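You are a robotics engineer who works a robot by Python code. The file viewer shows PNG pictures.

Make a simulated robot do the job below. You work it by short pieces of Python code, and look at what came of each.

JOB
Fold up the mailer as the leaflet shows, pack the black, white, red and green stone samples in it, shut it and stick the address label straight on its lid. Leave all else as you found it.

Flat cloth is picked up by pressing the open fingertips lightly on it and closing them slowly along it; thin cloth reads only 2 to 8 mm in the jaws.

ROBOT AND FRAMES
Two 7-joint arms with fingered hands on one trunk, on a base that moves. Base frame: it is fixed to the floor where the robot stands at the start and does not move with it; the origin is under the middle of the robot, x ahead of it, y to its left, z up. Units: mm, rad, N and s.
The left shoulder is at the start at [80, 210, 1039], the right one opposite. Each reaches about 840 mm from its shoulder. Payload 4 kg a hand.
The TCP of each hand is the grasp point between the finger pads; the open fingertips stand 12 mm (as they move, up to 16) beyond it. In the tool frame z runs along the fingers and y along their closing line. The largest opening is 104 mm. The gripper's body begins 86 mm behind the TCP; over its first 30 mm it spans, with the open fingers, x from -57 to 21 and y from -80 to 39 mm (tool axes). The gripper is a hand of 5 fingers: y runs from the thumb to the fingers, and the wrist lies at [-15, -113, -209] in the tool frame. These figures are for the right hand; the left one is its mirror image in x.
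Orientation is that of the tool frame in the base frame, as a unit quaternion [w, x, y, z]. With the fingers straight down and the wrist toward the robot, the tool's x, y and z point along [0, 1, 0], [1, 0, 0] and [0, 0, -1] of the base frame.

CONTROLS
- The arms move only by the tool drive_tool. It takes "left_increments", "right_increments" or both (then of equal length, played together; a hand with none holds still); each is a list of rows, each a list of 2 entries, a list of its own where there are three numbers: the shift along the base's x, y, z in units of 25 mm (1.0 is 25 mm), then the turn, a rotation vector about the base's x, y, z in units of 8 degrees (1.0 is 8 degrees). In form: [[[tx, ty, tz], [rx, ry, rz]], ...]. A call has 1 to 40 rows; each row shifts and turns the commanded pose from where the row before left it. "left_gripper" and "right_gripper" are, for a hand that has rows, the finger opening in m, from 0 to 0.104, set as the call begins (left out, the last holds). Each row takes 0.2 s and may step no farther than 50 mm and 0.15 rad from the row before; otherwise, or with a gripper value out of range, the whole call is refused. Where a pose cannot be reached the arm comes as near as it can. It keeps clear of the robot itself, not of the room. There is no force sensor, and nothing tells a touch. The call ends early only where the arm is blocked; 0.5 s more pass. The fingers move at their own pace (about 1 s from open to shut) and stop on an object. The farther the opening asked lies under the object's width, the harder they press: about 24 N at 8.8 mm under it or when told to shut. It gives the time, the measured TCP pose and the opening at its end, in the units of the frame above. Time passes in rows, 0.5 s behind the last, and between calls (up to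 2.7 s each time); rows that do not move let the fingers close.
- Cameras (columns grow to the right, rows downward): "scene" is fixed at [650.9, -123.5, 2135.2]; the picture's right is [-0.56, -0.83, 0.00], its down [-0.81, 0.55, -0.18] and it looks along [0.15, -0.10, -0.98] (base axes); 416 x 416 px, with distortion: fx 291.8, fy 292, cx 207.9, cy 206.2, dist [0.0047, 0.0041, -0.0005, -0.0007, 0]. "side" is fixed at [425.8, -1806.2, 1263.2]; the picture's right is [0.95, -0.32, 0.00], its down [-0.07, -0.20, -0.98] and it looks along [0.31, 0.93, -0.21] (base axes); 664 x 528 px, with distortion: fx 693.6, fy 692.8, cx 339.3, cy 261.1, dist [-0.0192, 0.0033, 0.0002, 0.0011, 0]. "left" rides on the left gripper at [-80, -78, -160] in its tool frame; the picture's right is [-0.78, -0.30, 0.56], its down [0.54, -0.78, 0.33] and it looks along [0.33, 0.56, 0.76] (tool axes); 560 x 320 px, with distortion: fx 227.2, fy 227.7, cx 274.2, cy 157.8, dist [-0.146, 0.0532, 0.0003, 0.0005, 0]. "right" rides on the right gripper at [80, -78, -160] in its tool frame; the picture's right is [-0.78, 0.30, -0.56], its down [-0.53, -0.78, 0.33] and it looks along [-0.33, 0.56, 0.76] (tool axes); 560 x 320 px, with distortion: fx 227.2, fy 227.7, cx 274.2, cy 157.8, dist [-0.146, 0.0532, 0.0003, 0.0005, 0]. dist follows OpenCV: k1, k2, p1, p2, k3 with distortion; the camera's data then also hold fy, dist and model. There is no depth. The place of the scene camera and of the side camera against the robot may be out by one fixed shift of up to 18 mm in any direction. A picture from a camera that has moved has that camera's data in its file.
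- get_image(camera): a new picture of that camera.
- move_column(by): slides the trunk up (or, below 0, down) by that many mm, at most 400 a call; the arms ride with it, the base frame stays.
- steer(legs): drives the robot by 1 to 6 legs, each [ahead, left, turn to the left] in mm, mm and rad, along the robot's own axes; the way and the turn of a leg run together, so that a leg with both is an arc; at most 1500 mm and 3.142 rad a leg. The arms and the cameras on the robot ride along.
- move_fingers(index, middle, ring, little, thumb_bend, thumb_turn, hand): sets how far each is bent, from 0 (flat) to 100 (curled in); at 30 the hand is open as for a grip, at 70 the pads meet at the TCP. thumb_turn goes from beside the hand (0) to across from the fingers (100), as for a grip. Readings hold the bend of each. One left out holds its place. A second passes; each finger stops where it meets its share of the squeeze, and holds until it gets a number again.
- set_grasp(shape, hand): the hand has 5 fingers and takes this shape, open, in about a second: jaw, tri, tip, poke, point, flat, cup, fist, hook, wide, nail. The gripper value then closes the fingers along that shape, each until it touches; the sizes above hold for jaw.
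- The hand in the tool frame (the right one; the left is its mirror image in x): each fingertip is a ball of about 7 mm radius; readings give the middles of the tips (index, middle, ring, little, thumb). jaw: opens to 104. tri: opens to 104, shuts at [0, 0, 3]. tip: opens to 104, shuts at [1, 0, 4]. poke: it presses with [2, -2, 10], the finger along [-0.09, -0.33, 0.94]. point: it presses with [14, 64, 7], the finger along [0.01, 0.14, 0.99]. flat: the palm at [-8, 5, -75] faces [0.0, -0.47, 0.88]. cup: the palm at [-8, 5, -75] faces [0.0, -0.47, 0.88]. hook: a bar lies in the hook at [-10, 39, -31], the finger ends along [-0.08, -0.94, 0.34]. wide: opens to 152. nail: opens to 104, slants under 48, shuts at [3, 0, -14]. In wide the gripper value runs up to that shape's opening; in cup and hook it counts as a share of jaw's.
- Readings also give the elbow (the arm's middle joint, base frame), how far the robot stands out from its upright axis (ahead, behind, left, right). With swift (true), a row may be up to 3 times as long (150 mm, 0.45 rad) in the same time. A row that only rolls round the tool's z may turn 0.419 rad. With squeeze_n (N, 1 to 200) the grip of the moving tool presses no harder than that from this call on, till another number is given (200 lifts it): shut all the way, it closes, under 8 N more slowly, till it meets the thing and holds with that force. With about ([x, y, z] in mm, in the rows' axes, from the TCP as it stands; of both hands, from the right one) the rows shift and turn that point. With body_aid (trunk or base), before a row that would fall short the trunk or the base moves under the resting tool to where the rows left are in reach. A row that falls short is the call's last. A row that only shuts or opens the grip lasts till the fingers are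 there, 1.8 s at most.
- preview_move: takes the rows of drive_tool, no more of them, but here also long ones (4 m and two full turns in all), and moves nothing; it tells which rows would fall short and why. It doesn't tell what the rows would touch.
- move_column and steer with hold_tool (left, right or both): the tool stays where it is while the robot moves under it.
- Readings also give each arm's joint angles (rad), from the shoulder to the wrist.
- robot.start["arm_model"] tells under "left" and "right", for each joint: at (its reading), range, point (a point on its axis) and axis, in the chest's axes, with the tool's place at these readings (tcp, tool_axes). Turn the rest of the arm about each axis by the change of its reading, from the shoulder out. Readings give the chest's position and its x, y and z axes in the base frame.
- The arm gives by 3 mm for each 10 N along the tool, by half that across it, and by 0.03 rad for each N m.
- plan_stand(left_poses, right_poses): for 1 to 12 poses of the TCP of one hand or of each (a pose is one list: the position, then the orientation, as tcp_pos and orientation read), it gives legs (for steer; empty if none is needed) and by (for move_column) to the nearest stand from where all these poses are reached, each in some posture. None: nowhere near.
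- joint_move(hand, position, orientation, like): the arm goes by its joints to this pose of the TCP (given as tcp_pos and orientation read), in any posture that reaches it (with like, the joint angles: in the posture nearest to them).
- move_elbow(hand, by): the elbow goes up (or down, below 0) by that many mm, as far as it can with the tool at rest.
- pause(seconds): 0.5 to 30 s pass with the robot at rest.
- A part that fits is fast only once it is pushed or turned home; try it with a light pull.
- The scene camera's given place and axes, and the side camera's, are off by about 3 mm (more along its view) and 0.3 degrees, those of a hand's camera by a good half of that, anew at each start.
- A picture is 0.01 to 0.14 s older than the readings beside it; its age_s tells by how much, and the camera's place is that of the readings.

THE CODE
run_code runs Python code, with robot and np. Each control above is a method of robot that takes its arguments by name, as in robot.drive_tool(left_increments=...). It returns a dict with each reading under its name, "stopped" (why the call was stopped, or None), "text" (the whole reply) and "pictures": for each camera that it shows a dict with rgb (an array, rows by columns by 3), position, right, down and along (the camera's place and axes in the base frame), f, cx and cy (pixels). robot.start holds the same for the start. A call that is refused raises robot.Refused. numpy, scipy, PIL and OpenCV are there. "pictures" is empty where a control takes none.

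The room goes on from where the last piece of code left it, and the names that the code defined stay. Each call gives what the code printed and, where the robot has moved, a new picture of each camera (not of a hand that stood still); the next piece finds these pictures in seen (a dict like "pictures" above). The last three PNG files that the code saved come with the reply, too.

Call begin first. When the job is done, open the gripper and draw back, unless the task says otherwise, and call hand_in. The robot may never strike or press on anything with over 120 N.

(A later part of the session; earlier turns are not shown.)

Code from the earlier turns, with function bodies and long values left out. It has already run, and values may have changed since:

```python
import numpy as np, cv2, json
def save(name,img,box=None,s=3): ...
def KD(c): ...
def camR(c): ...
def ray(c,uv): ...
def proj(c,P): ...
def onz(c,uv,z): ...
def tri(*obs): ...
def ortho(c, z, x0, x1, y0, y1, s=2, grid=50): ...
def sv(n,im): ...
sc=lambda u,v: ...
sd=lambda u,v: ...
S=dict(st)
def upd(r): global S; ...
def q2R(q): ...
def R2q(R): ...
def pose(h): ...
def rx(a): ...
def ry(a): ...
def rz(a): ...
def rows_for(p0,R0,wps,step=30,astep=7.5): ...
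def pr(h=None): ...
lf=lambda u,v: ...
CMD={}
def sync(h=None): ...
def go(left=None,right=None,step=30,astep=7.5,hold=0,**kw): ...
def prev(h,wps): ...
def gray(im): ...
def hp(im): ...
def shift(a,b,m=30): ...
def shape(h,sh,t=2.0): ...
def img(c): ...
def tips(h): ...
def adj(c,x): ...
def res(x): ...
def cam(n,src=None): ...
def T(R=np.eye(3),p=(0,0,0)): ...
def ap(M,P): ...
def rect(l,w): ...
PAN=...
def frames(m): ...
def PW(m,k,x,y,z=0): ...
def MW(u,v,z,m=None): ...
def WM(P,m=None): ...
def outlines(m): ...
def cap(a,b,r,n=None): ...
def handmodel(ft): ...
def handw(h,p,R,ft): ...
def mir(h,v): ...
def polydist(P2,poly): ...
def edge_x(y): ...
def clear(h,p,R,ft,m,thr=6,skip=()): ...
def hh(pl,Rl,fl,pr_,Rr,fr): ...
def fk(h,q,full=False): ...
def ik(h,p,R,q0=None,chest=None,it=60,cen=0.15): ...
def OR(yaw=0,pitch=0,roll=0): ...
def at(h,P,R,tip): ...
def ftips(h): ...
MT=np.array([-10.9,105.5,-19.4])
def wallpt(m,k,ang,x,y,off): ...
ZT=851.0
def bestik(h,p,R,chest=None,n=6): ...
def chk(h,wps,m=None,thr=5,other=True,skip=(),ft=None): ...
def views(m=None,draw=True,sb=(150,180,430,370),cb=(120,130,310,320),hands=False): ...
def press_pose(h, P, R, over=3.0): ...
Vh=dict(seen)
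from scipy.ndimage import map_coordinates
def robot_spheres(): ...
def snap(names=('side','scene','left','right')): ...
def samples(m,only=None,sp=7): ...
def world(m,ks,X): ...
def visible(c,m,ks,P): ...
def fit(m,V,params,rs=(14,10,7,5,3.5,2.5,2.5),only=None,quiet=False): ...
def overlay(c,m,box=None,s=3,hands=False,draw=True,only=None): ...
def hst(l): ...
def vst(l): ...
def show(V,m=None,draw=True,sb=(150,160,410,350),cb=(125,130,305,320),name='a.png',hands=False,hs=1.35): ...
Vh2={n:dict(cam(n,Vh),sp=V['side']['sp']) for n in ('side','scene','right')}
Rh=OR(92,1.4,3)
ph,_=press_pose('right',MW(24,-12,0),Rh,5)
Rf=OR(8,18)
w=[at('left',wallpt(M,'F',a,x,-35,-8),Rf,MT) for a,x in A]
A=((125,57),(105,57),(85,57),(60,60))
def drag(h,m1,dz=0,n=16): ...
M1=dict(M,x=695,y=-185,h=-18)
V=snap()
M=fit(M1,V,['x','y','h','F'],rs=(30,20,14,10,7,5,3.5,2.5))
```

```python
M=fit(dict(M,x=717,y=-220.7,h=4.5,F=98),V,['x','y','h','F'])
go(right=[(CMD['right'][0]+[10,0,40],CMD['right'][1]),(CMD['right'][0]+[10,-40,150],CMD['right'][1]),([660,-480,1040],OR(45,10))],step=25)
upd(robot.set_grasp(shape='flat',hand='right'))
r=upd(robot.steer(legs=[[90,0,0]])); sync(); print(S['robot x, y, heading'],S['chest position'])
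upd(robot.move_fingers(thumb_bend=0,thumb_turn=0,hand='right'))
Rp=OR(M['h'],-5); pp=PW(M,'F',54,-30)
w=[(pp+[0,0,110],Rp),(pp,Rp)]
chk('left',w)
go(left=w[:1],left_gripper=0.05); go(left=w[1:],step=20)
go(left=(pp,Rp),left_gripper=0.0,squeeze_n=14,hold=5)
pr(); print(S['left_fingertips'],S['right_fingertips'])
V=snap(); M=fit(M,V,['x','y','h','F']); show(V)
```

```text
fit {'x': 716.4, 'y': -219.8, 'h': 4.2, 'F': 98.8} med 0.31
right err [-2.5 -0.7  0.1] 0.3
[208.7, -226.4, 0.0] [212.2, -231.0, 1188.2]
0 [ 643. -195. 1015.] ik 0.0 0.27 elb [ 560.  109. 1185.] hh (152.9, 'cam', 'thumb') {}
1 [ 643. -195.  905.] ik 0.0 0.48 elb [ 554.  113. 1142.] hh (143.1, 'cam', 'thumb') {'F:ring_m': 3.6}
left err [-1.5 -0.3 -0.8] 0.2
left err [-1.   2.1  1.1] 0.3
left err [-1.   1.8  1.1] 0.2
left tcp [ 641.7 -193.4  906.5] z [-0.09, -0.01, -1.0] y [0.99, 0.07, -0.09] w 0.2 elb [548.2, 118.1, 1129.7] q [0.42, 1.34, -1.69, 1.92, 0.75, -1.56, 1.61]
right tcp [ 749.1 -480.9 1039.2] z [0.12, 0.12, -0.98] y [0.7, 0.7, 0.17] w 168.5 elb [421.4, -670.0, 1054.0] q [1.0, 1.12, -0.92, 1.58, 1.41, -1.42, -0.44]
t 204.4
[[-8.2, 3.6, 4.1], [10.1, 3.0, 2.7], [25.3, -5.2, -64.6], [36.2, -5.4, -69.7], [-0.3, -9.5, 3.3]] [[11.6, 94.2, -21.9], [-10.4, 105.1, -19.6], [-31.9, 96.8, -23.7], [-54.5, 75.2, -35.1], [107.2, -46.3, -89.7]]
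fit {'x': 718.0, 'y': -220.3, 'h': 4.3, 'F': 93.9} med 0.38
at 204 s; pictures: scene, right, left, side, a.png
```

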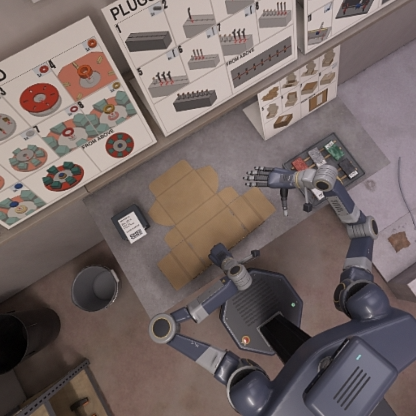

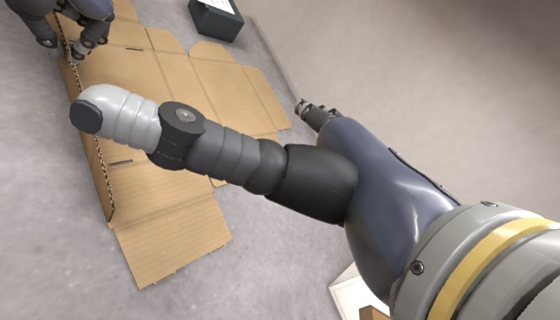

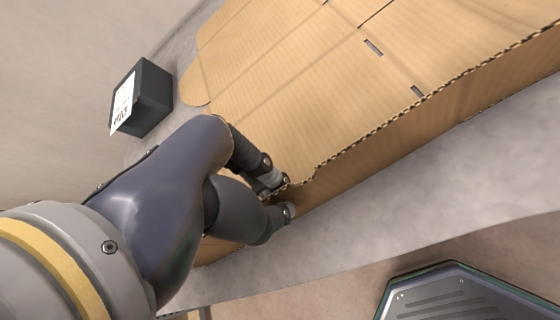

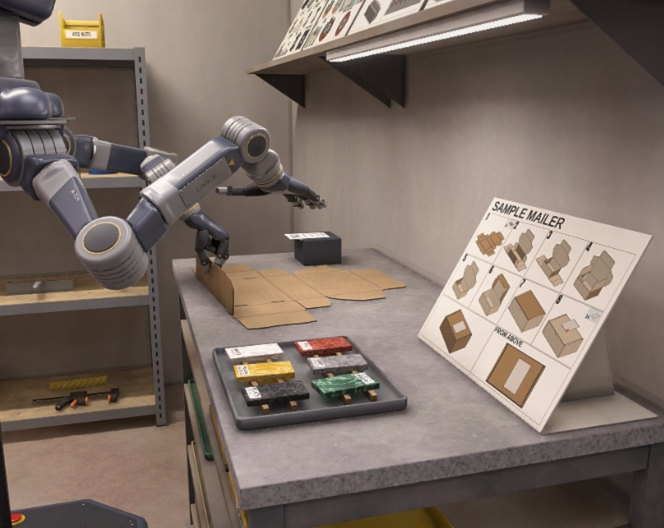

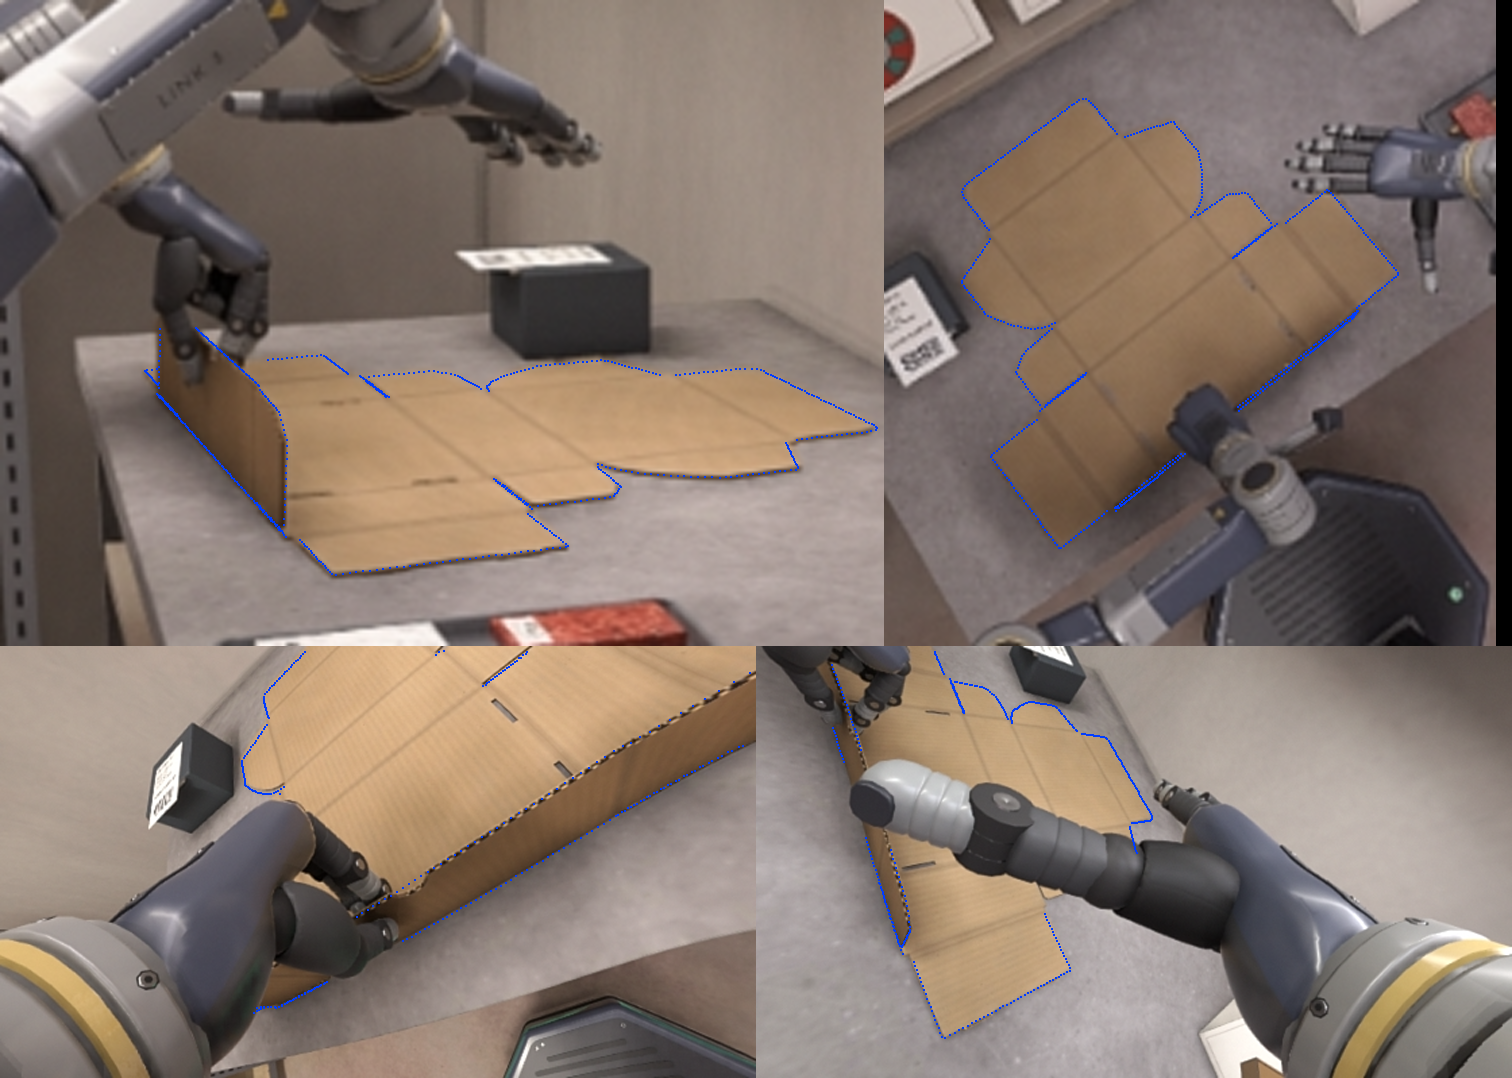

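```python
go(left=(CMD['left'][0]+[0,0,15],Rp),step=5)
M0=dict(M)
M1=dict(M,x=695,y=-185,h=-18)
drag('left',M1,n=20)
V=snap(); 
def gfit(cands,V,params,**kw):
    best=None
    for m in cands:
        mm=fit(m,V,params,quiet=True,**kw); s=score(mm,V)
        if best is None or s>best[0]: best=(s,mm)
    print('best',round(best[0],3),{p:round(best[1][p],1) for p in params}); return best[1]
def score(m,V):
    ks,X,E=samples(m); P=world(m,ks,X); P2=world(m,ks,X+E); sc=[]
    for n,c in V.items():
        ok=visible(c,m,ks,P)
        if ok.sum()<3: continue
        if 'LG' not in c: c['LG']=cv2.GaussianBlur(np.log(c['rgb'].astype(np.float32)+15),(0,0),0.8)
        uv=proj(c,P[ok]); tg=proj(c,P2[ok])-uv; tg/=np.linalg.norm(tg,axis=1)[:,None]+1e-9; nr=np.c_[-tg[:,1],tg[:,0]]
        g=sum((map_coordinates(c['LG'][...,ch],(uv+1.2*nr).T[::-1],order=1)-map_coordinates(c['LG'][...,ch],(uv-1.2*nr).T[::-1],order=1))**2 for ch in range(3))**.5
        sc.append(np.minimum(g/0.2,1))
    return float(np.concatenate(sc).mean())
pinch=CMD['left'][0]
def hang(h,**kw):
    m=dict(M,h=h,**kw); d=pinch-PW(m,'F',54,-30); m['x']+=d[0]; m['y']+=d[1]; return m
M=gfit([hang(h,pitch=2,z=ZT+12) for h in (-18,-12,-6,0)],V,['x','y','z','h','pitch','roll','F','B'],rs=(25,14,10,7,5,3.5,2.5)); show(V)
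```

```text
left err [-1.9  1.8  0.7] 0.2
left err [-2.5  2.   0. ] 0.3
best 0.776 {'x': 694.3, 'y': -176.1, 'z': 864.7, 'h': -10.1, 'pitch': 2.7, 'roll': 1.0, 'F': 95.1, 'B': 0.9}
at 210 s; pictures: scene, left, side, a.png
```

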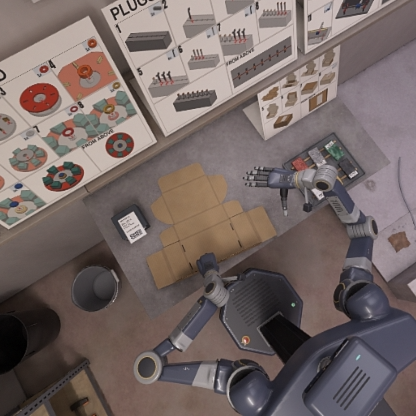

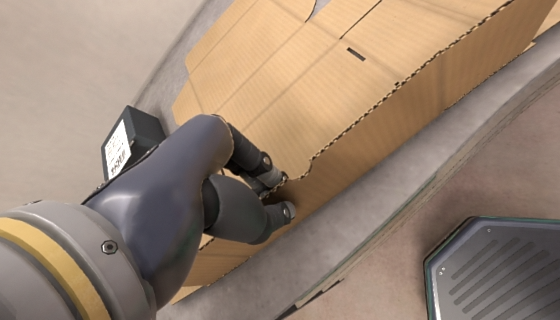

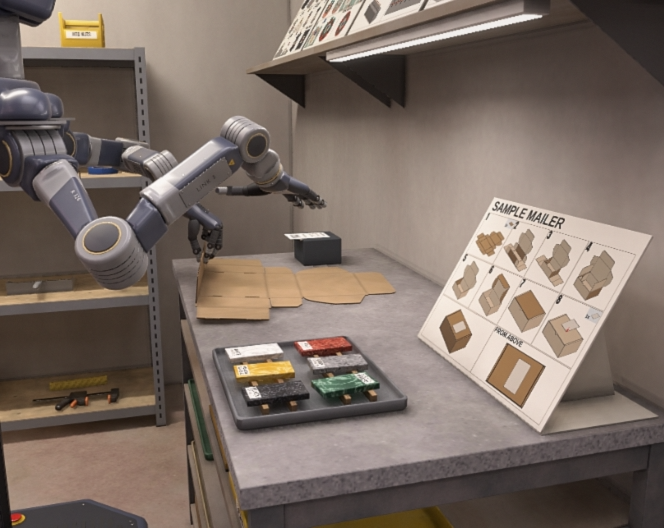

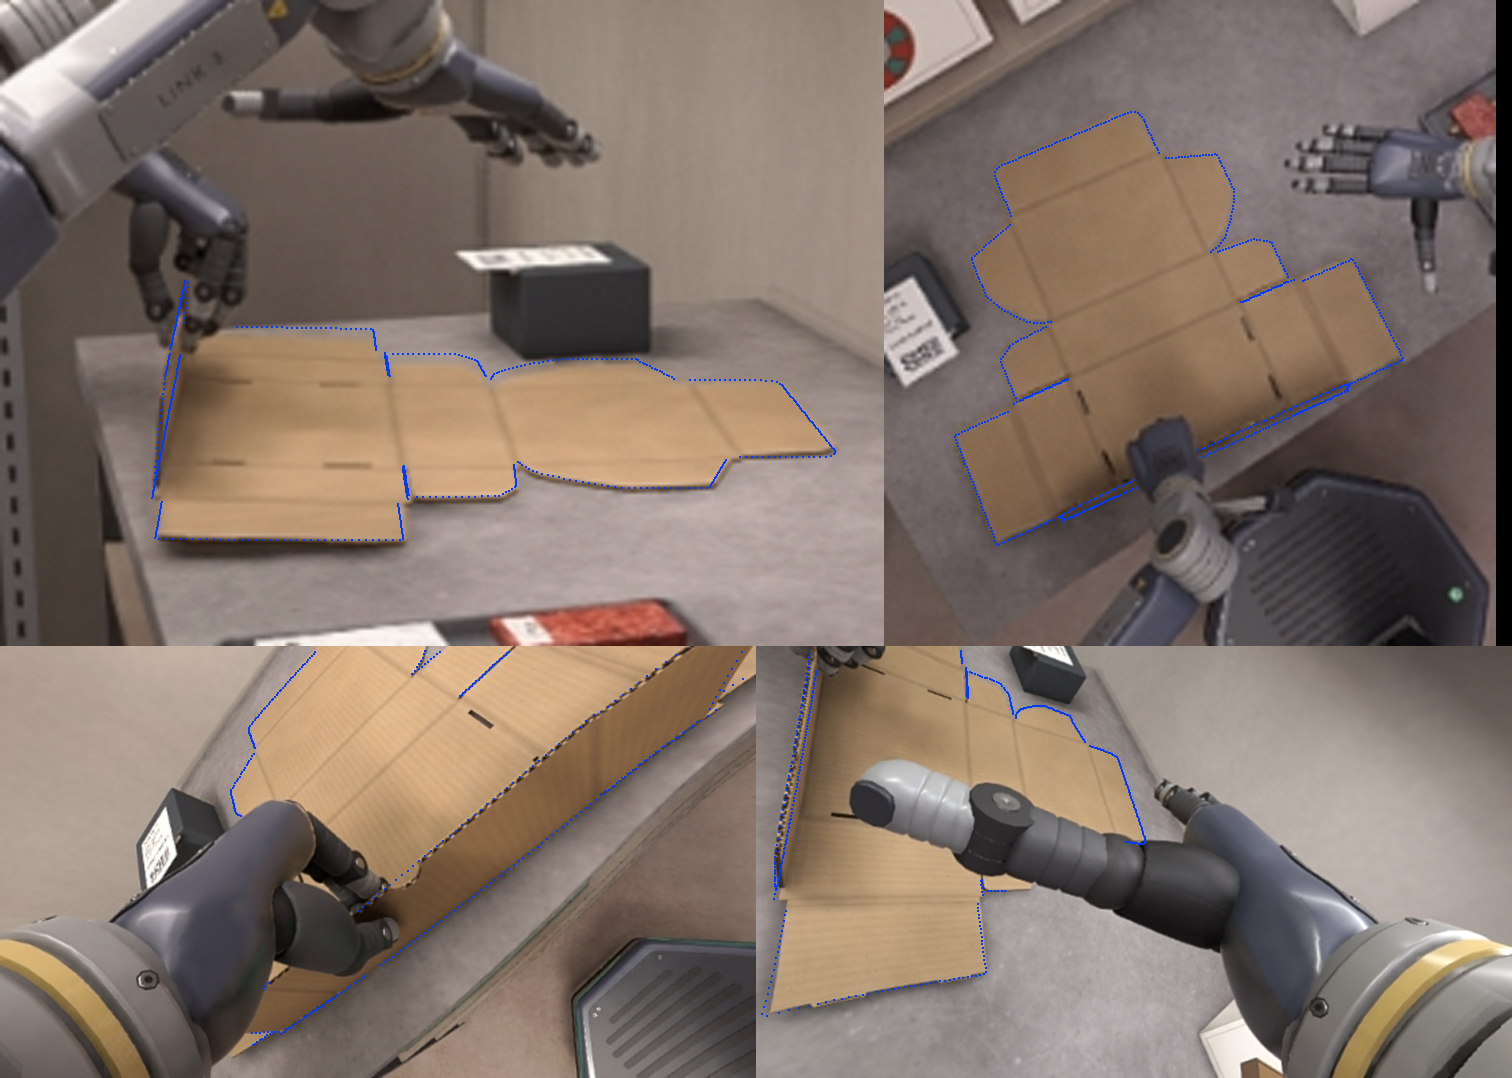

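```python
p,R=CMD['left']
w=[(p+[5,5,50],rz(-6)@OR(-18,-8)),(p+[15,10,115],rz(-10)@OR(-18,-13))]
print(prev('left',w))
go(left=w,step=8)
V=snap(); pinch=pose('left')[0]
def hang(h,**kw):
    m=dict(M,h=h,**kw); d=pinch-PW(m,'F',54,-30); m['x']+=d[0]; m['y']+=d[1]; m['z']+=d[2]; return m
M=gfit([hang(h,pitch=pt,B=2) for h in (-24,-19,-14,-10) for pt in (15,17)],V,['x','y','z','h','pitch','roll','F','B','D'],rs=(25,14,10,7,5,3.5,2.5)); show(V,sb=(150,130,410,350)); pr('left')
```

```text
every row is in reach
left fingertips at the last pose, as now bent (base frame): [[647.0, -130.0, 1030.0], [655.0, -114.0, 1031.0], [670.0, -105.0, 1101.0], [676.0, -94.0, 1106.0], [640.0, -117.0, 1035.0]]
left err [-0.4  2.8  0.1] 0.5
best 0.815 {'x': 692.7, 'y': -165.3, 'z': 958.6, 'h': -17.0, 'pitch': 17.1, 'roll': 2.3, 'F': 95.1, 'B': -0.7, 'D': 3.3}
left tcp [ 649.4 -120.4 1035.5] z [-0.2, 0.1, -0.97] y [0.86, -0.45, -0.23] w 0.2 elb [490.3, 200.0, 1221.6] q [0.77, 1.66, -1.37, 1.88, 1.47, -1.4, 0.66]
t 213.6
at 214 s; pictures: scene, left, side, a.png
```

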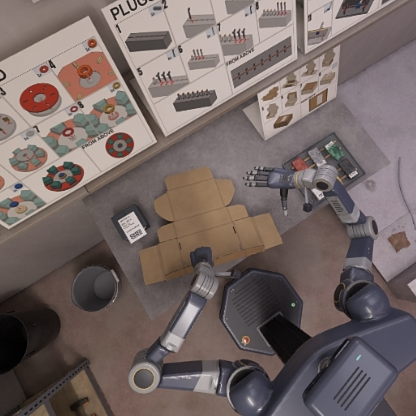

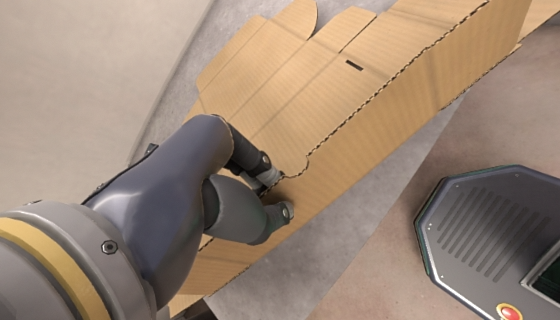

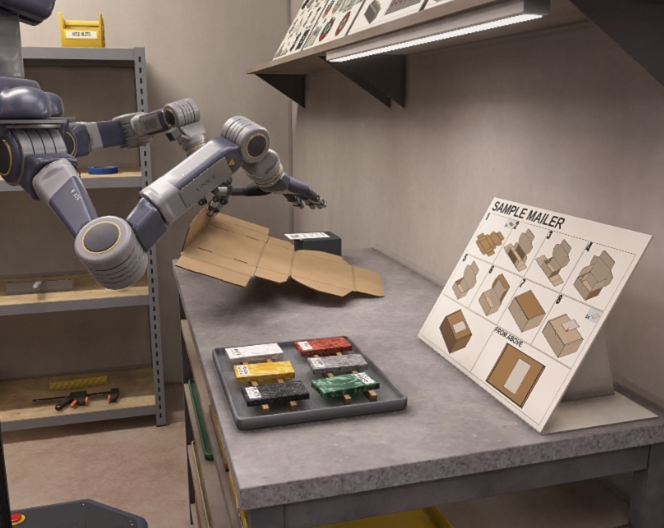

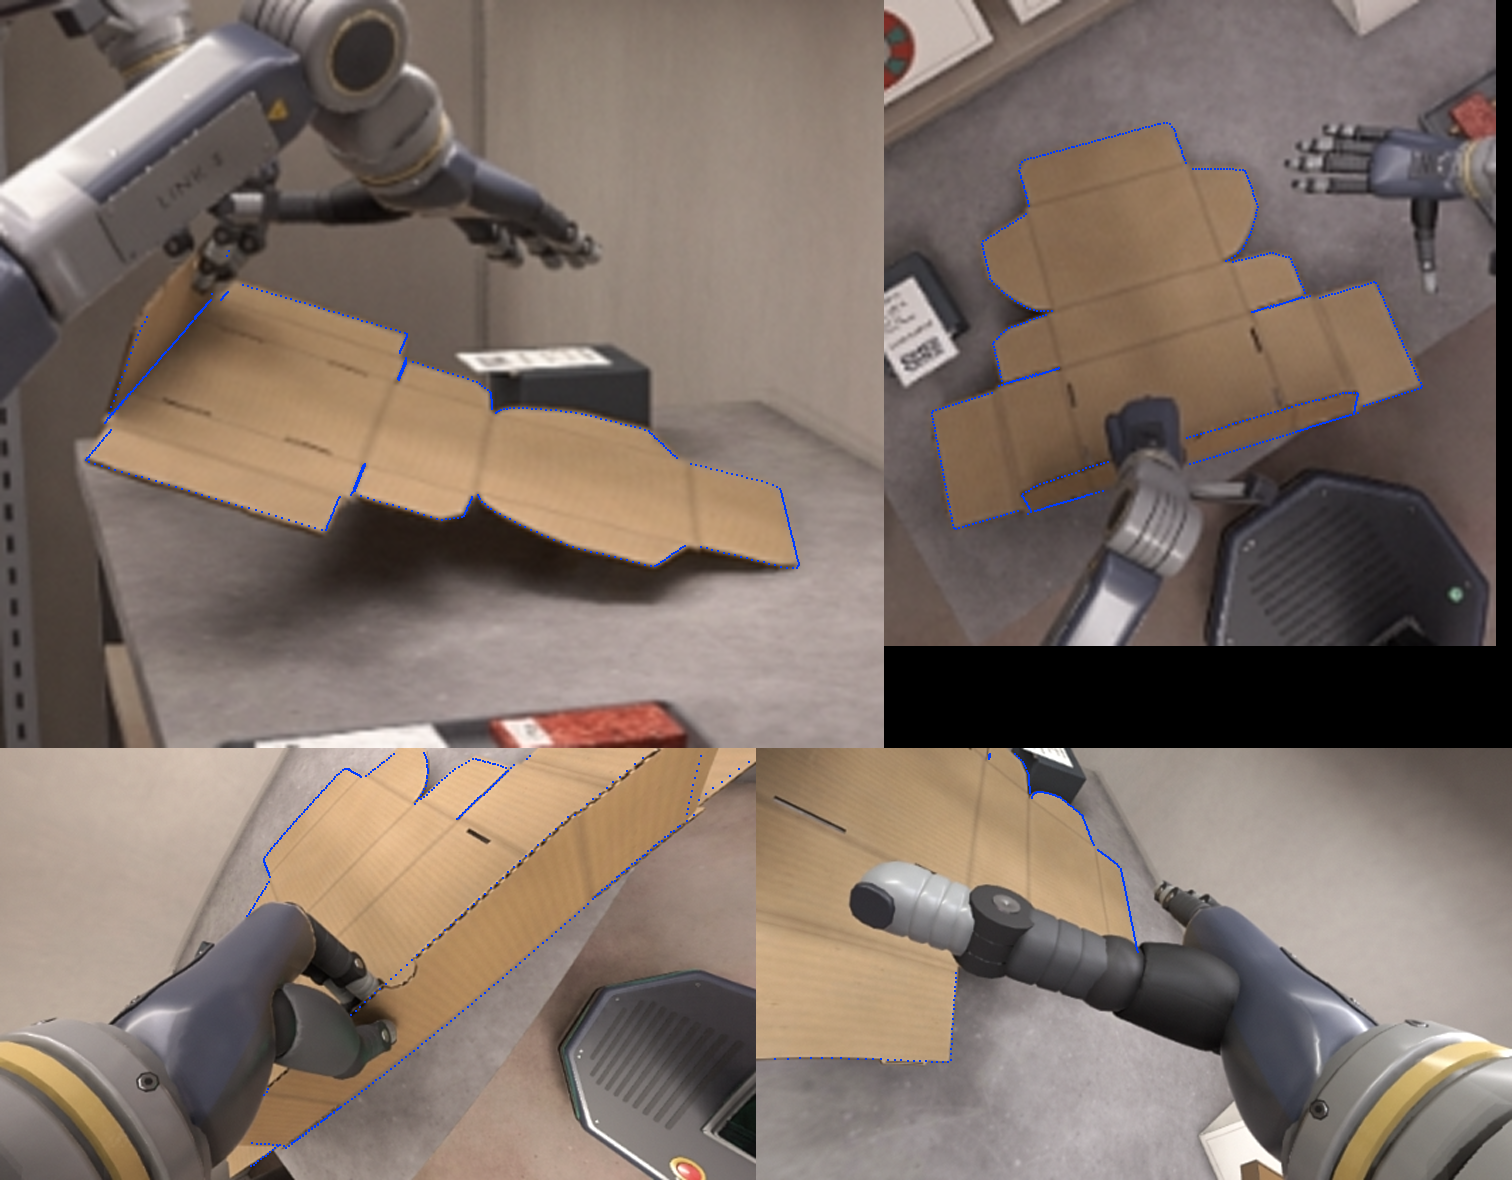

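```python
src='''
def armclear(h,q):
    _,_,pts,_=fk(h,q,True); Q=pts@np.array(S['chest axes'])+S['chest position']
    a=np.array(cap(Q[1],Q[3],62)+cap(Q[3],Q[5],50)); P=a[:,:3]; r=a[:,3]
    dx=np.maximum(edge_x(P[:,1])-P[:,0],0); dz=P[:,2]-ZT
    t=(np.where(dx>0,np.hypot(dx,np.maximum(dz,0)),dz)-r).min()
    tr=(np.linalg.norm(np.maximum(np.abs(P-[697,-800,870])-[128,156,22],0),axis=1)-r).min()
    return round(float(min(t,tr))),a
def chk(h,wps,m=None,thr=5,other=None,skip=(),ft=None,oft=None):
    q=np.array(S[h+'_joint angles']); o='left' if h=='right' else 'right'
    ft=ftips(h) if ft is None else ft; op=other or CMD[o]; oft=ftips(o) if oft is None else oft
    for i,w in enumerate(wps):
        q,e,mg,el=ik(h,w[0],w[1],q,it=30)
        mm=(m[i] if isinstance(m,list) else m) or M
        d=hh(w[0],w[1],ft,op[0],op[1],oft) if h=='left' else hh(op[0],op[1],oft,w[0],w[1],ft)
        cl=clear(h,w[0],w[1],ft,mm,thr,skip)
        P,r,nm=handw(h,w[0],w[1],ft); tr=(np.linalg.norm(np.maximum(np.abs(P-[697,-800,870])-[128,156,22],0),axis=1)-r).min()
        if tr<15: cl['tray']=round(float(tr))
        ac,a=armclear(h,q); F=frames(mm)
        for k in PAN:
            Q=(a[:,:3]-F[k][:3,3])@F[k][:3,:3]; dd=(np.hypot(polydist(Q[:,:2],PAN[k][3]),Q[:,2])-a[:,3]).min()
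            if dd<5: cl[k+':arm']=round(float(dd))
        print(i,np.round(w[0]),'ik',e,mg,'arm',ac,'hh',d if d[0]<40 else round(d[0]),cl)
'''
open('lib3.py','w').write(src); exec(src)
FLAT=shape('right','flat',1.5); print(FLAT.tolist())
IT=FLAT[0]
Rr=OR(55,26)
def under(m,k,x,y,z): P=PW(m,k,x,y); P[2]=ZT+z; return P
P1=under(M,'D',78,-128,13); d=np.array([np.cos(np.radians(55)),np.sin(np.radians(55)),0])
w=[at('right',P1-d*85+[0,0,120],Rr,IT),at('right',P1-d*85,Rr,IT),at('right',P1-d*40,Rr,IT),at('right',P1,Rr,IT)]
chk('right',w,thr=10); print(prev('right',w))
```

```text
[[11.2, 92.7, -20.3], [-10.4, 105.1, -19.6], [-31.9, 96.8, -23.7], [-54.4, 73.1, -32.7], [40.8, 57.5, -47.6]]
0 [ 787. -490.  925.] ik 0.0 0.74 arm 86 hh 295 {}
1 [ 787. -490.  805.] ik 0.0 0.81 arm 1 hh 339 {'table:index': 6.0, 'table:little': 8.6, 'tray': -2}
2 [ 813. -453.  805.] ik 0.0 0.84 arm 6 hh 317 {'WR:index_m': -4.4, 'WR:index': -1.9, 'WR:middle_m': -8.1, 'WR:middle': -7.1, 'WR:ring_m': 2.6, 'WR:ring': -4.1, 'table:index': 6.0, 'table:little': 8.6, 'tray': 5}
3 [ 836. -421.  805.] ik 0.0 0.78 arm 26 hh 302 {'D:middle': 9.1, 'WR:index_p': -5.5, 'WR:index_m': -7.7, 'WR:index': -3.4, 'WR:middle_p': -2.6, 'WR:middle_m': -8.3, 'WR:middle': -7.3, 'WR:ring_p': 7.6, 'WR:ring_m': -0.1, 'WR:ring': -6.3, 'WR:little_m': 4.5, 'WR:little': 0.9, 'table:index': 6.0, 'table:little': 8.6}
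every row is in reach
right fingertips at the last pose, as now bent (base frame): [[870.0, -353.0, 864.0], [894.0, -355.0, 870.0], [906.0, -376.0, 869.0], [910.0, -409.0, 867.0], [820.0, -372.0, 872.0]]
at 216 s; pictures: scene, right, side
```

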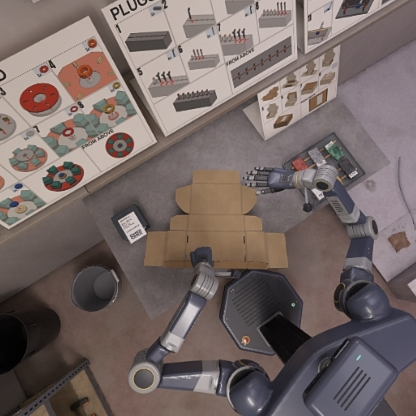

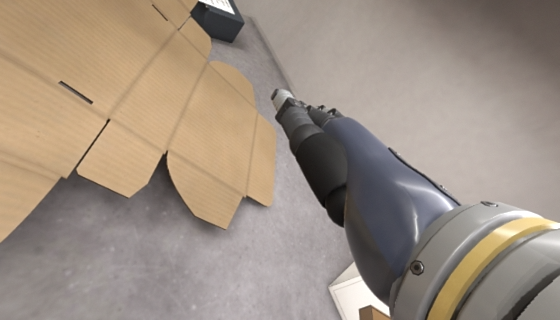

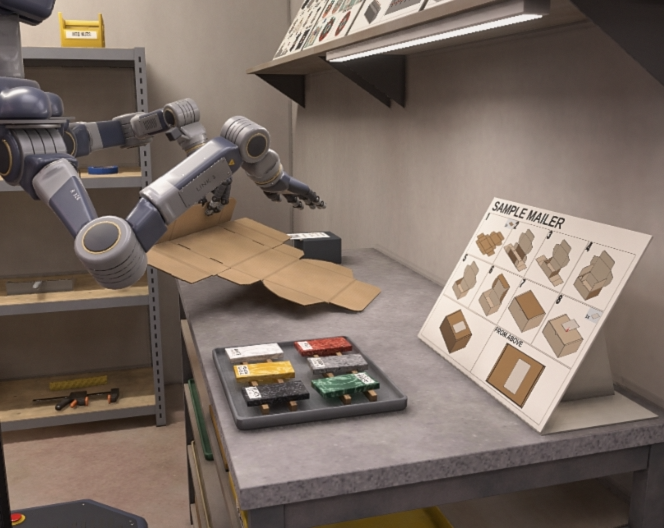

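```python
V=snap(); print(S['left_fingertips'])
M=gfit([hang(h,pitch=17,B=0) for h in (-38,-33,-28,-24)],V,['x','y','z','h','pitch','roll','F','B','D'],rs=(25,14,10,7,5,3.5,2.5)); show(V,sb=(130,130,410,350))
print(ap(np.linalg.inv(frames(M)['F']),tips('left')[[0,1,4]]))
```

```text
[[-7.8, 2.4, 4.3], [8.5, 5.5, 3.9], [25.1, -3.7, -66.7], [36.7, -5.7, -70.6], [2.3, -8.2, 2.0]]
best 0.84 {'x': 674.3, 'y': -179.3, 'z': 959.2, 'h': -35.3, 'pitch': 17.4, 'roll': -0.6, 'F': 95.4, 'B': -0.8, 'D': 3.2}
[[ 53.7 -25.5   4. ]
 [ 53.9 -42.1   5.1]
 [ 53.8 -34.3  -7.9]]
at 216 s; pictures: a.png
```

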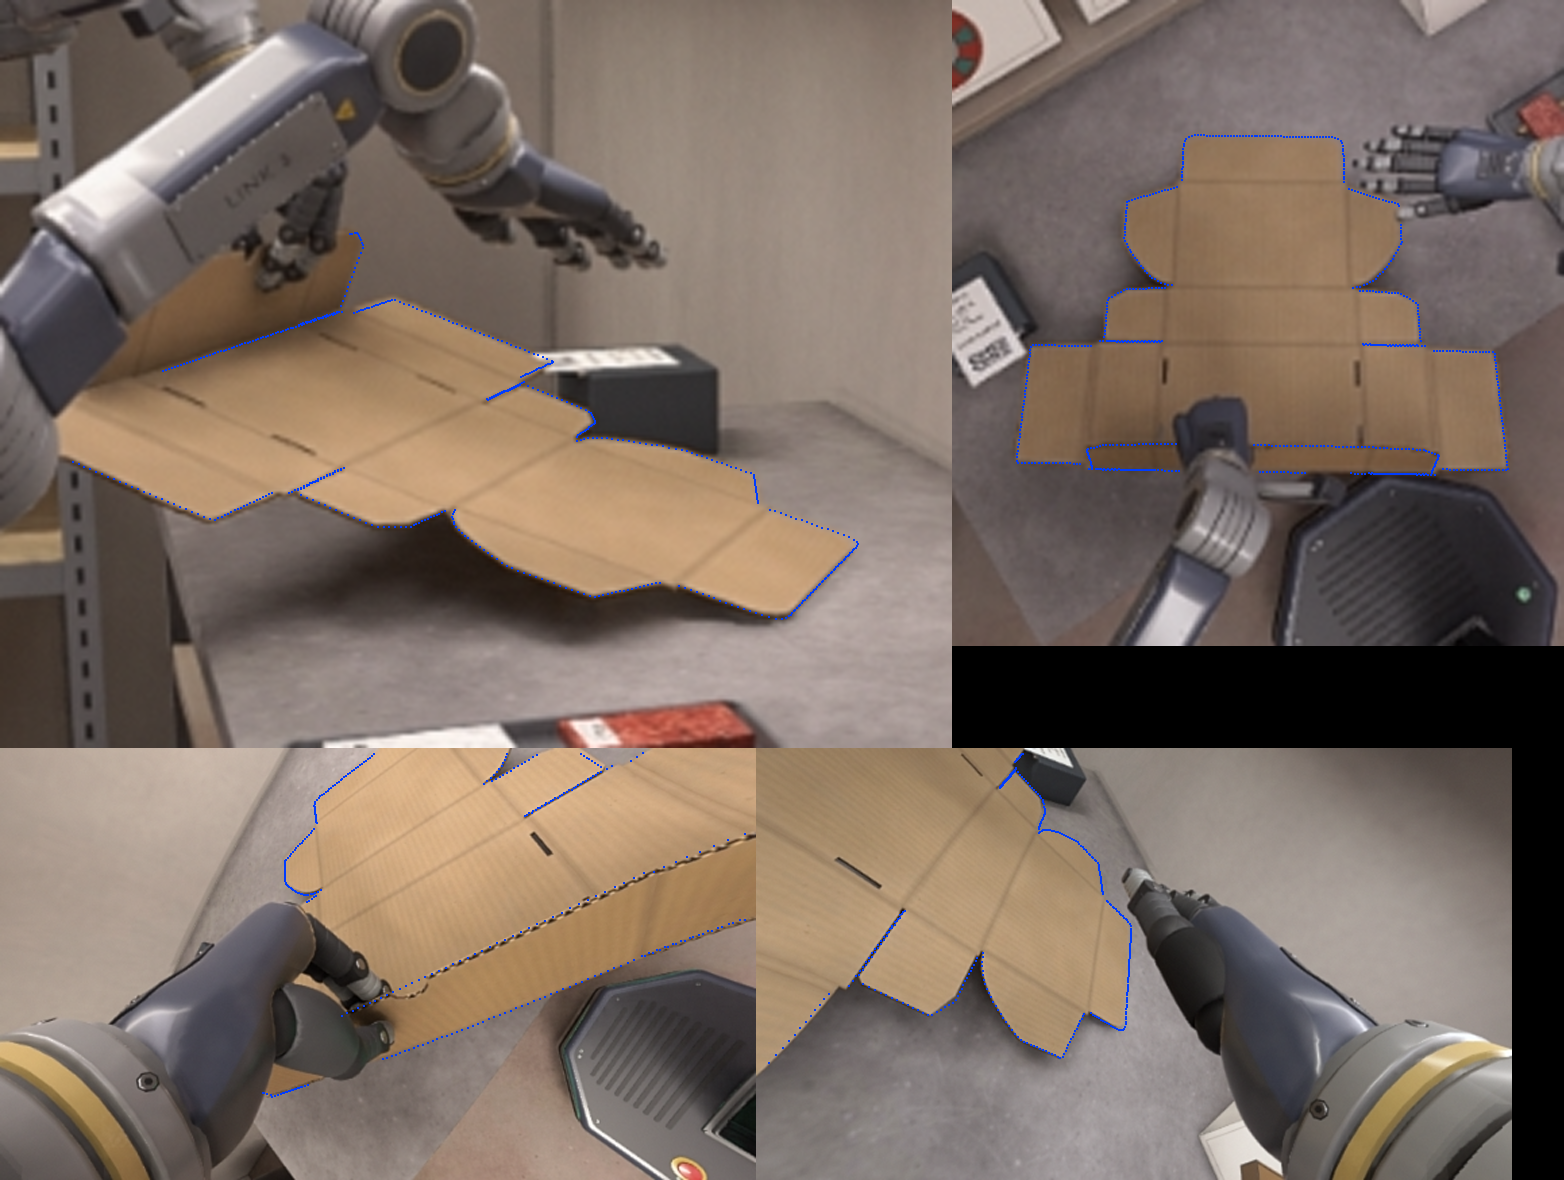

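```python
p,R=CMD['left']
w=[(p+[30,-25,42],OR(-19,-19))]
go(left=w,step=6); upd(robot.pause(seconds=3))
V=snap(); pinch=pose('left')[0]
M=gfit([hang(h,pitch=23,B=0) for h in (-36,-30,-24)],V,['x','y','z','h','pitch','roll','F','B','D'],rs=(25,14,10,7,5,3.5,2.5)); 
print(ap(np.linalg.inv(frames(M)['F']),tips('left')[[0,1,4]]))
yw=M['h']+76; Rr=OR(yw,24); d=np.array([np.cos(np.radians(yw)),np.sin(np.radians(yw)),0])
P1=under(M,'D',66,-132,14)
w=[at('right',P1-d*72+[0,0,140],Rr,IT),at('right',P1-d*72,Rr,IT),at('right',P1-d*35,Rr,IT),at('right',P1,Rr,IT)]
chk('right',w,thr=10); show({k:V[k] for k in('side','scene')},sb=(130,130,410,350))
```

```text
left err [-1.7  1.6  0.5] 0.4
best 0.841 {'x': 704.6, 'y': -200.3, 'z': 996.2, 'h': -27.6, 'pitch': 23.2, 'roll': -2.3, 'F': 94.2, 'B': -0.5, 'D': 3.3}
[[ 55.3 -24.8   4.7]
 [ 54.3 -42.7   3.8]
 [ 53.3 -33.2  -9.6]]
0 [ 738. -532.  949.] ik 0.0 0.67 arm 113 hh 300 {}
1 [ 738. -532.  809.] ik 0.0 0.72 arm 10 hh 356 {'table:index': 7.0, 'tray': -12}
2 [ 762. -504.  809.] ik 0.0 0.83 arm 9 hh 339 {'WR:ring_m': 9.7, 'table:index': 7.0, 'tray': 4}
3 [ 785. -478.  809.] ik 0.0 0.9 arm 13 hh 322 {'WR:index_p': 8.7, 'WR:index_m': 9.7, 'WR:middle_p': 6.0, 'WR:middle_m': 7.0, 'WR:ring_p': -5.1, 'WR:ring_m': -4.1, 'WR:ring': 5.6, 'WR:little_p': 7.2, 'WR:little_m': -2.1, 'WR:little': 1.5, 'table:index': 7.0, 'tray': 12}
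at 221 s; pictures: scene, left, side, a.png
```

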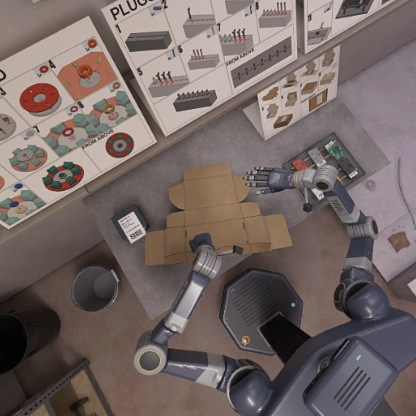

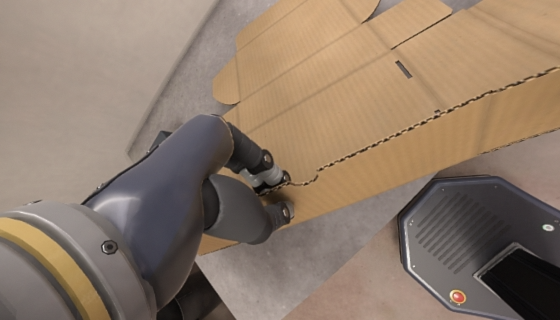

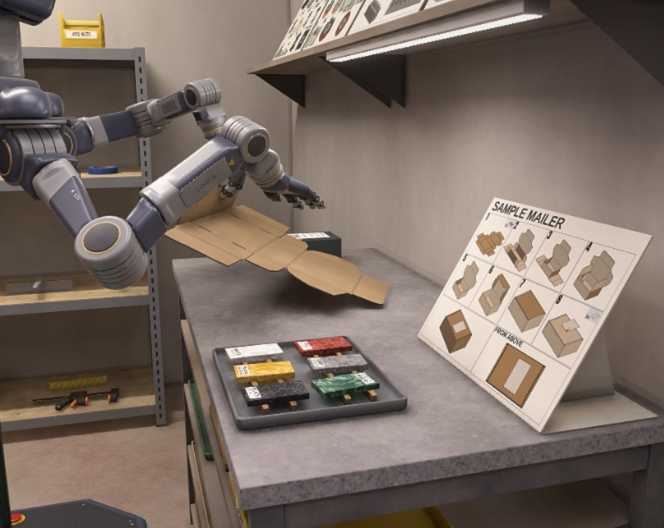

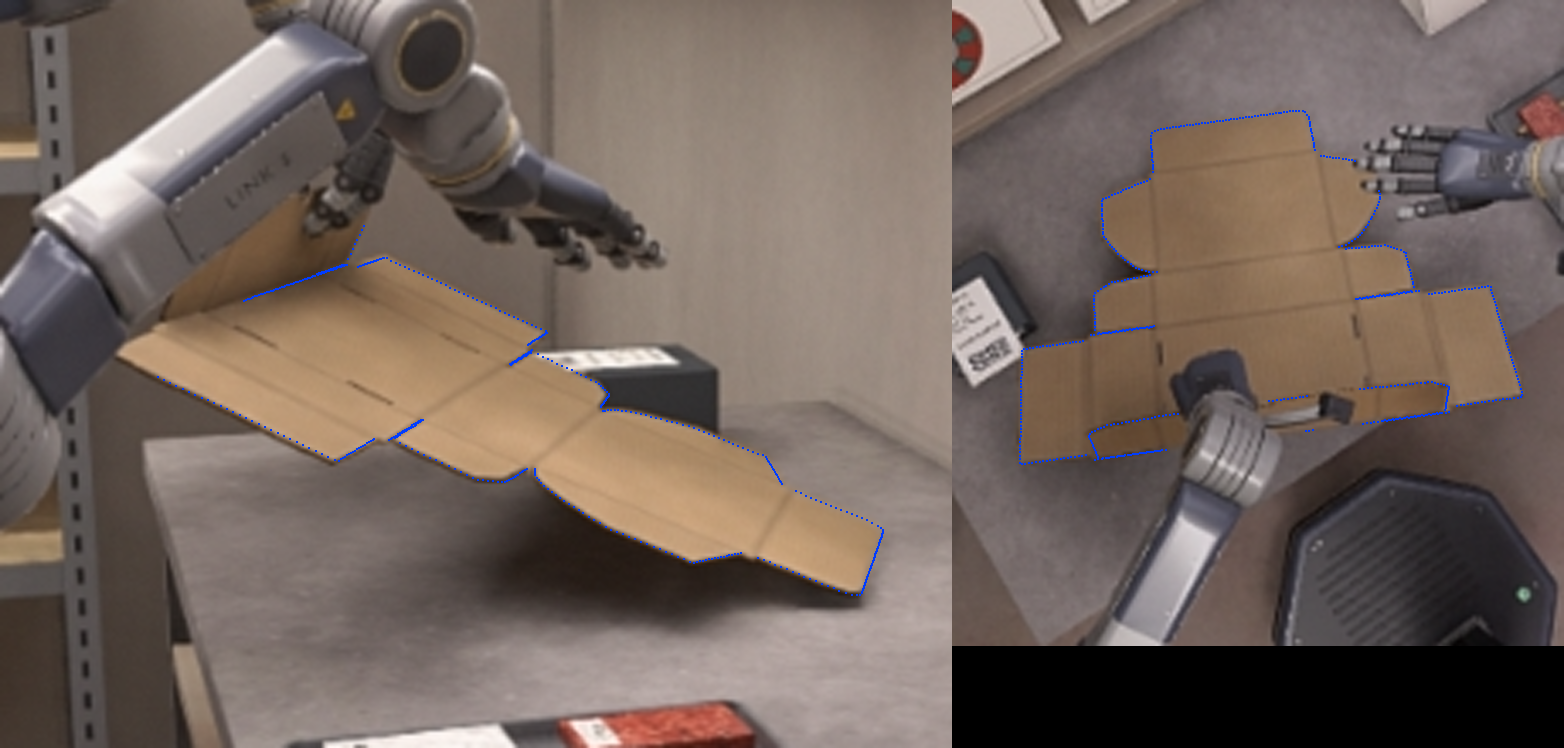

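```python
yw=36; Rr=OR(yw,24); d=np.array([np.cos(np.radians(yw)),np.sin(np.radians(yw)),0])
P1=under(M,'D',48,-108,24)
w=[at('right',P1-d*90+[0,-25,150],Rr,IT),at('right',P1-d*90+[0,-25,60],Rr,IT),at('right',P1-d*90+[0,0,5],Rr,IT),at('right',P1-d*45,Rr,IT),at('right',P1,Rr,IT)]
chk('right',w,thr=10); print(prev('right',w))
```

```text
0 [ 696. -516.  969.] ik 0.0 0.53 arm 142 hh 284 {}
1 [ 696. -516.  879.] ik 0.0 0.58 arm 79 hh 311 {}
2 [ 696. -491.  824.] ik 0.0 0.7 arm 34 hh 315 {}
3 [ 732. -465.  819.] ik 0.0 0.86 arm 41 hh 298 {'WR:ring_m': 9.3}
4 [ 768. -438.  819.] ik 0.0 1.0 arm 49 hh 284 {'WR:index_p': 6.8, 'WR:index_m': 7.8, 'WR:middle_p': 4.5, 'WR:middle_m': 5.5, 'WR:ring_p': -5.7, 'WR:ring_m': -4.7, 'WR:ring': 3.4, 'WR:little_p': -8.5, 'WR:little_m': -7.5, 'WR:little': 0.8}
every row is in reach
right fingertips at the last pose, as now bent (base frame): [[825.0, -384.0, 875.0], [847.0, -394.0, 880.0], [851.0, -418.0, 880.0], [844.0, -450.0, 879.0], [771.0, -385.0, 885.0]]
at 221 s; pictures: scene, side
```

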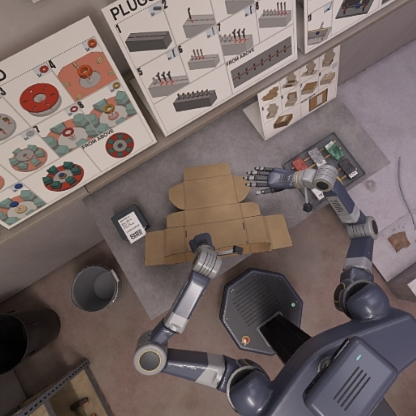

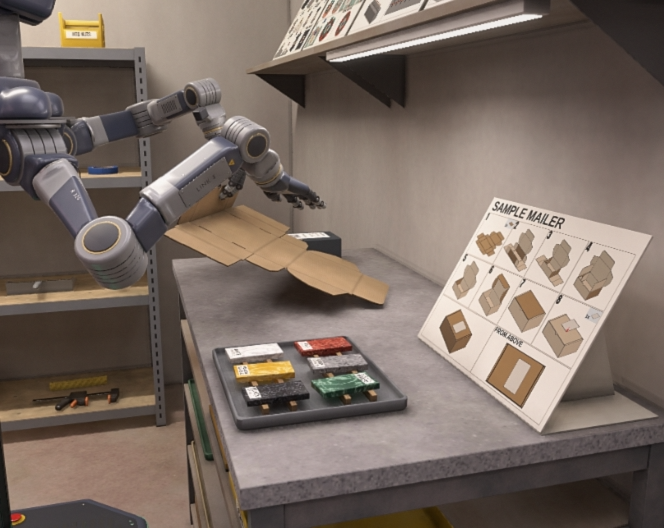

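```python
yw=M['h']+84; Rr=OR(yw,24,14); d=np.array([np.cos(np.radians(yw)),np.sin(np.radians(yw)),0])
P1=under(M,'D',32,-118,44)
w=[at('right',P1-d*85+[0,0,150],Rr,IT),at('right',P1-d*85+[0,0,60],Rr,IT),at('right',P1-d*85+[0,0,2],Rr,IT),at('right',P1-d*55,Rr,IT),at('right',P1-d*30,Rr,IT),at('right',P1,Rr,IT)]
chk('right',w,thr=10); print(prev('right',w))
for p,R in w[2:]:
    P,r,nm=handw('right',p,R,FLAT); print(WM(P[nm.index('cam')]),'wrist bottom',P[nm.index('wrist')]-[0,0,52+ZT])
print(ap(np.linalg.inv(frames(M)['D']),w[-1][0]+FLAT@Rr.T))
```

```text
0 [ 714. -519.  988.] ik 0.0 0.49 arm 135 hh 278 {}
1 [ 714. -519.  898.] ik 0.0 0.55 arm 78 hh 305 {}
2 [ 714. -519.  840.] ik 0.0 0.58 arm 33 hh 332 {'tray': 7}
3 [ 731. -494.  838.] ik 0.0 0.63 arm 30 hh 314 {'WR:middle_m': 5.1, 'WR:middle': 6.1, 'WR:ring_m': 1.9, 'WR:ring': 2.9}
4 [ 745. -473.  838.] ik 0.0 0.67 arm 30 hh 300 {'WR:index_p': 7.3, 'WR:index_m': 0.6, 'WR:index': 5.9, 'WR:middle_p': -2.7, 'WR:middle_m': -4.1, 'WR:middle': 3.5, 'WR:ring_p': -0.1, 'WR:ring_m': -8.3, 'WR:ring': -1.8, 'WR:little_m': -1.9, 'WR:little': -0.9}
5 [ 761. -448.  838.] ik 0.0 0.72 arm 33 hh 283 {'D:index_m': 9.9, 'D:middle_m': 6.2, 'D:middle': 7.2, 'WR:index_p': -9.3, 'WR:index_m': -7.6, 'WR:index': 3.6, 'WR:middle_p': -9.6, 'WR:middle_m': -8.6, 'WR:middle': 1.3, 'WR:ring_p': -8.4, 'WR:ring_m': -7.9, 'WR:ring': -4.1, 'WR:little_p': -2.4, 'WR:little_m': -9.0, 'WR:little': -5.0}
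every row is in reach
right fingertips at the last pose, as now bent (base frame): [[807.0, -386.0, 895.0], [831.0, -388.0, 895.0], [844.0, -408.0, 890.0], [847.0, -441.0, 883.0], [760.0, -407.0, 912.0]]
[  88.7 -416.9  124.8] wrist bottom [ 651.4 -703.5   73.7]
[  91.9 -387.1  122.8] wrist bottom [ 668.  -678.5   71.7]
[  94.5 -362.2  122.8] wrist bottom [ 681.8 -657.7   71.7]
[  97.6 -332.4  122.8] wrist bottom [ 698.4 -632.7   71.7]
[[  43.1 -116.8  -29.8]
 [  65.1 -107.9  -22.3]
 [  85.4 -119.4  -20.3]
 [ 105.3 -146.9  -21.3]
 [   8.3 -157.2  -25.7]]
at 221 s; pictures: scene, side
```

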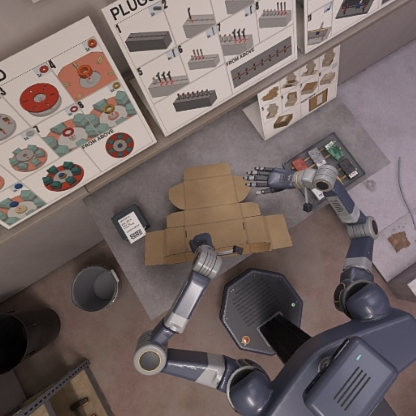

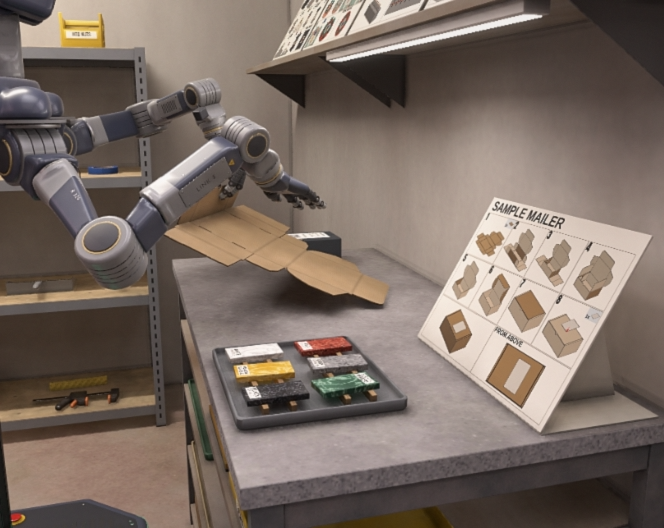

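```python
Pa=P1-[0,0,5]
w=[at('right',P1-d*85+[0,0,150],Rr,IT),at('right',P1-d*80+[0,0,50],Rr,IT),at('right',P1-d*70+[0,0,0],Rr,IT),at('right',Pa-d*50,Rr,IT),at('right',Pa-d*25,Rr,IT),at('right',Pa,OR(yw,28,14),IT)]
go(right=w[:2],step=25); go(right=w[2:],step=8)
go(right=at('right',P1+d*8+[0,0,55],OR(yw,35,8),IT),step=6)
V=snap(); pinch=pose('left')[0]
M=gfit([hang(h,pitch=pt,B=0) for h in (-30,-24) for pt in (12,16)],V,['x','y','z','h','pitch','roll','F','B','D','WR'],rs=(25,14,10,7,5,3.5,2.5)); show(V,sb=(130,130,410,350))
```

```text
right err [ 1.  -1.5 -0.3] 0.2
best 0.462 {'x': 732.6, 'y': -202.5, 'z': 992.4, 'h': -21.3, 'pitch': 20.0, 'roll': -6.0, 'F': 67.9, 'B': 22.0, 'D': -14.1, 'WR': -1120.2}
at 230 s; pictures: scene, right, side, a.png
```

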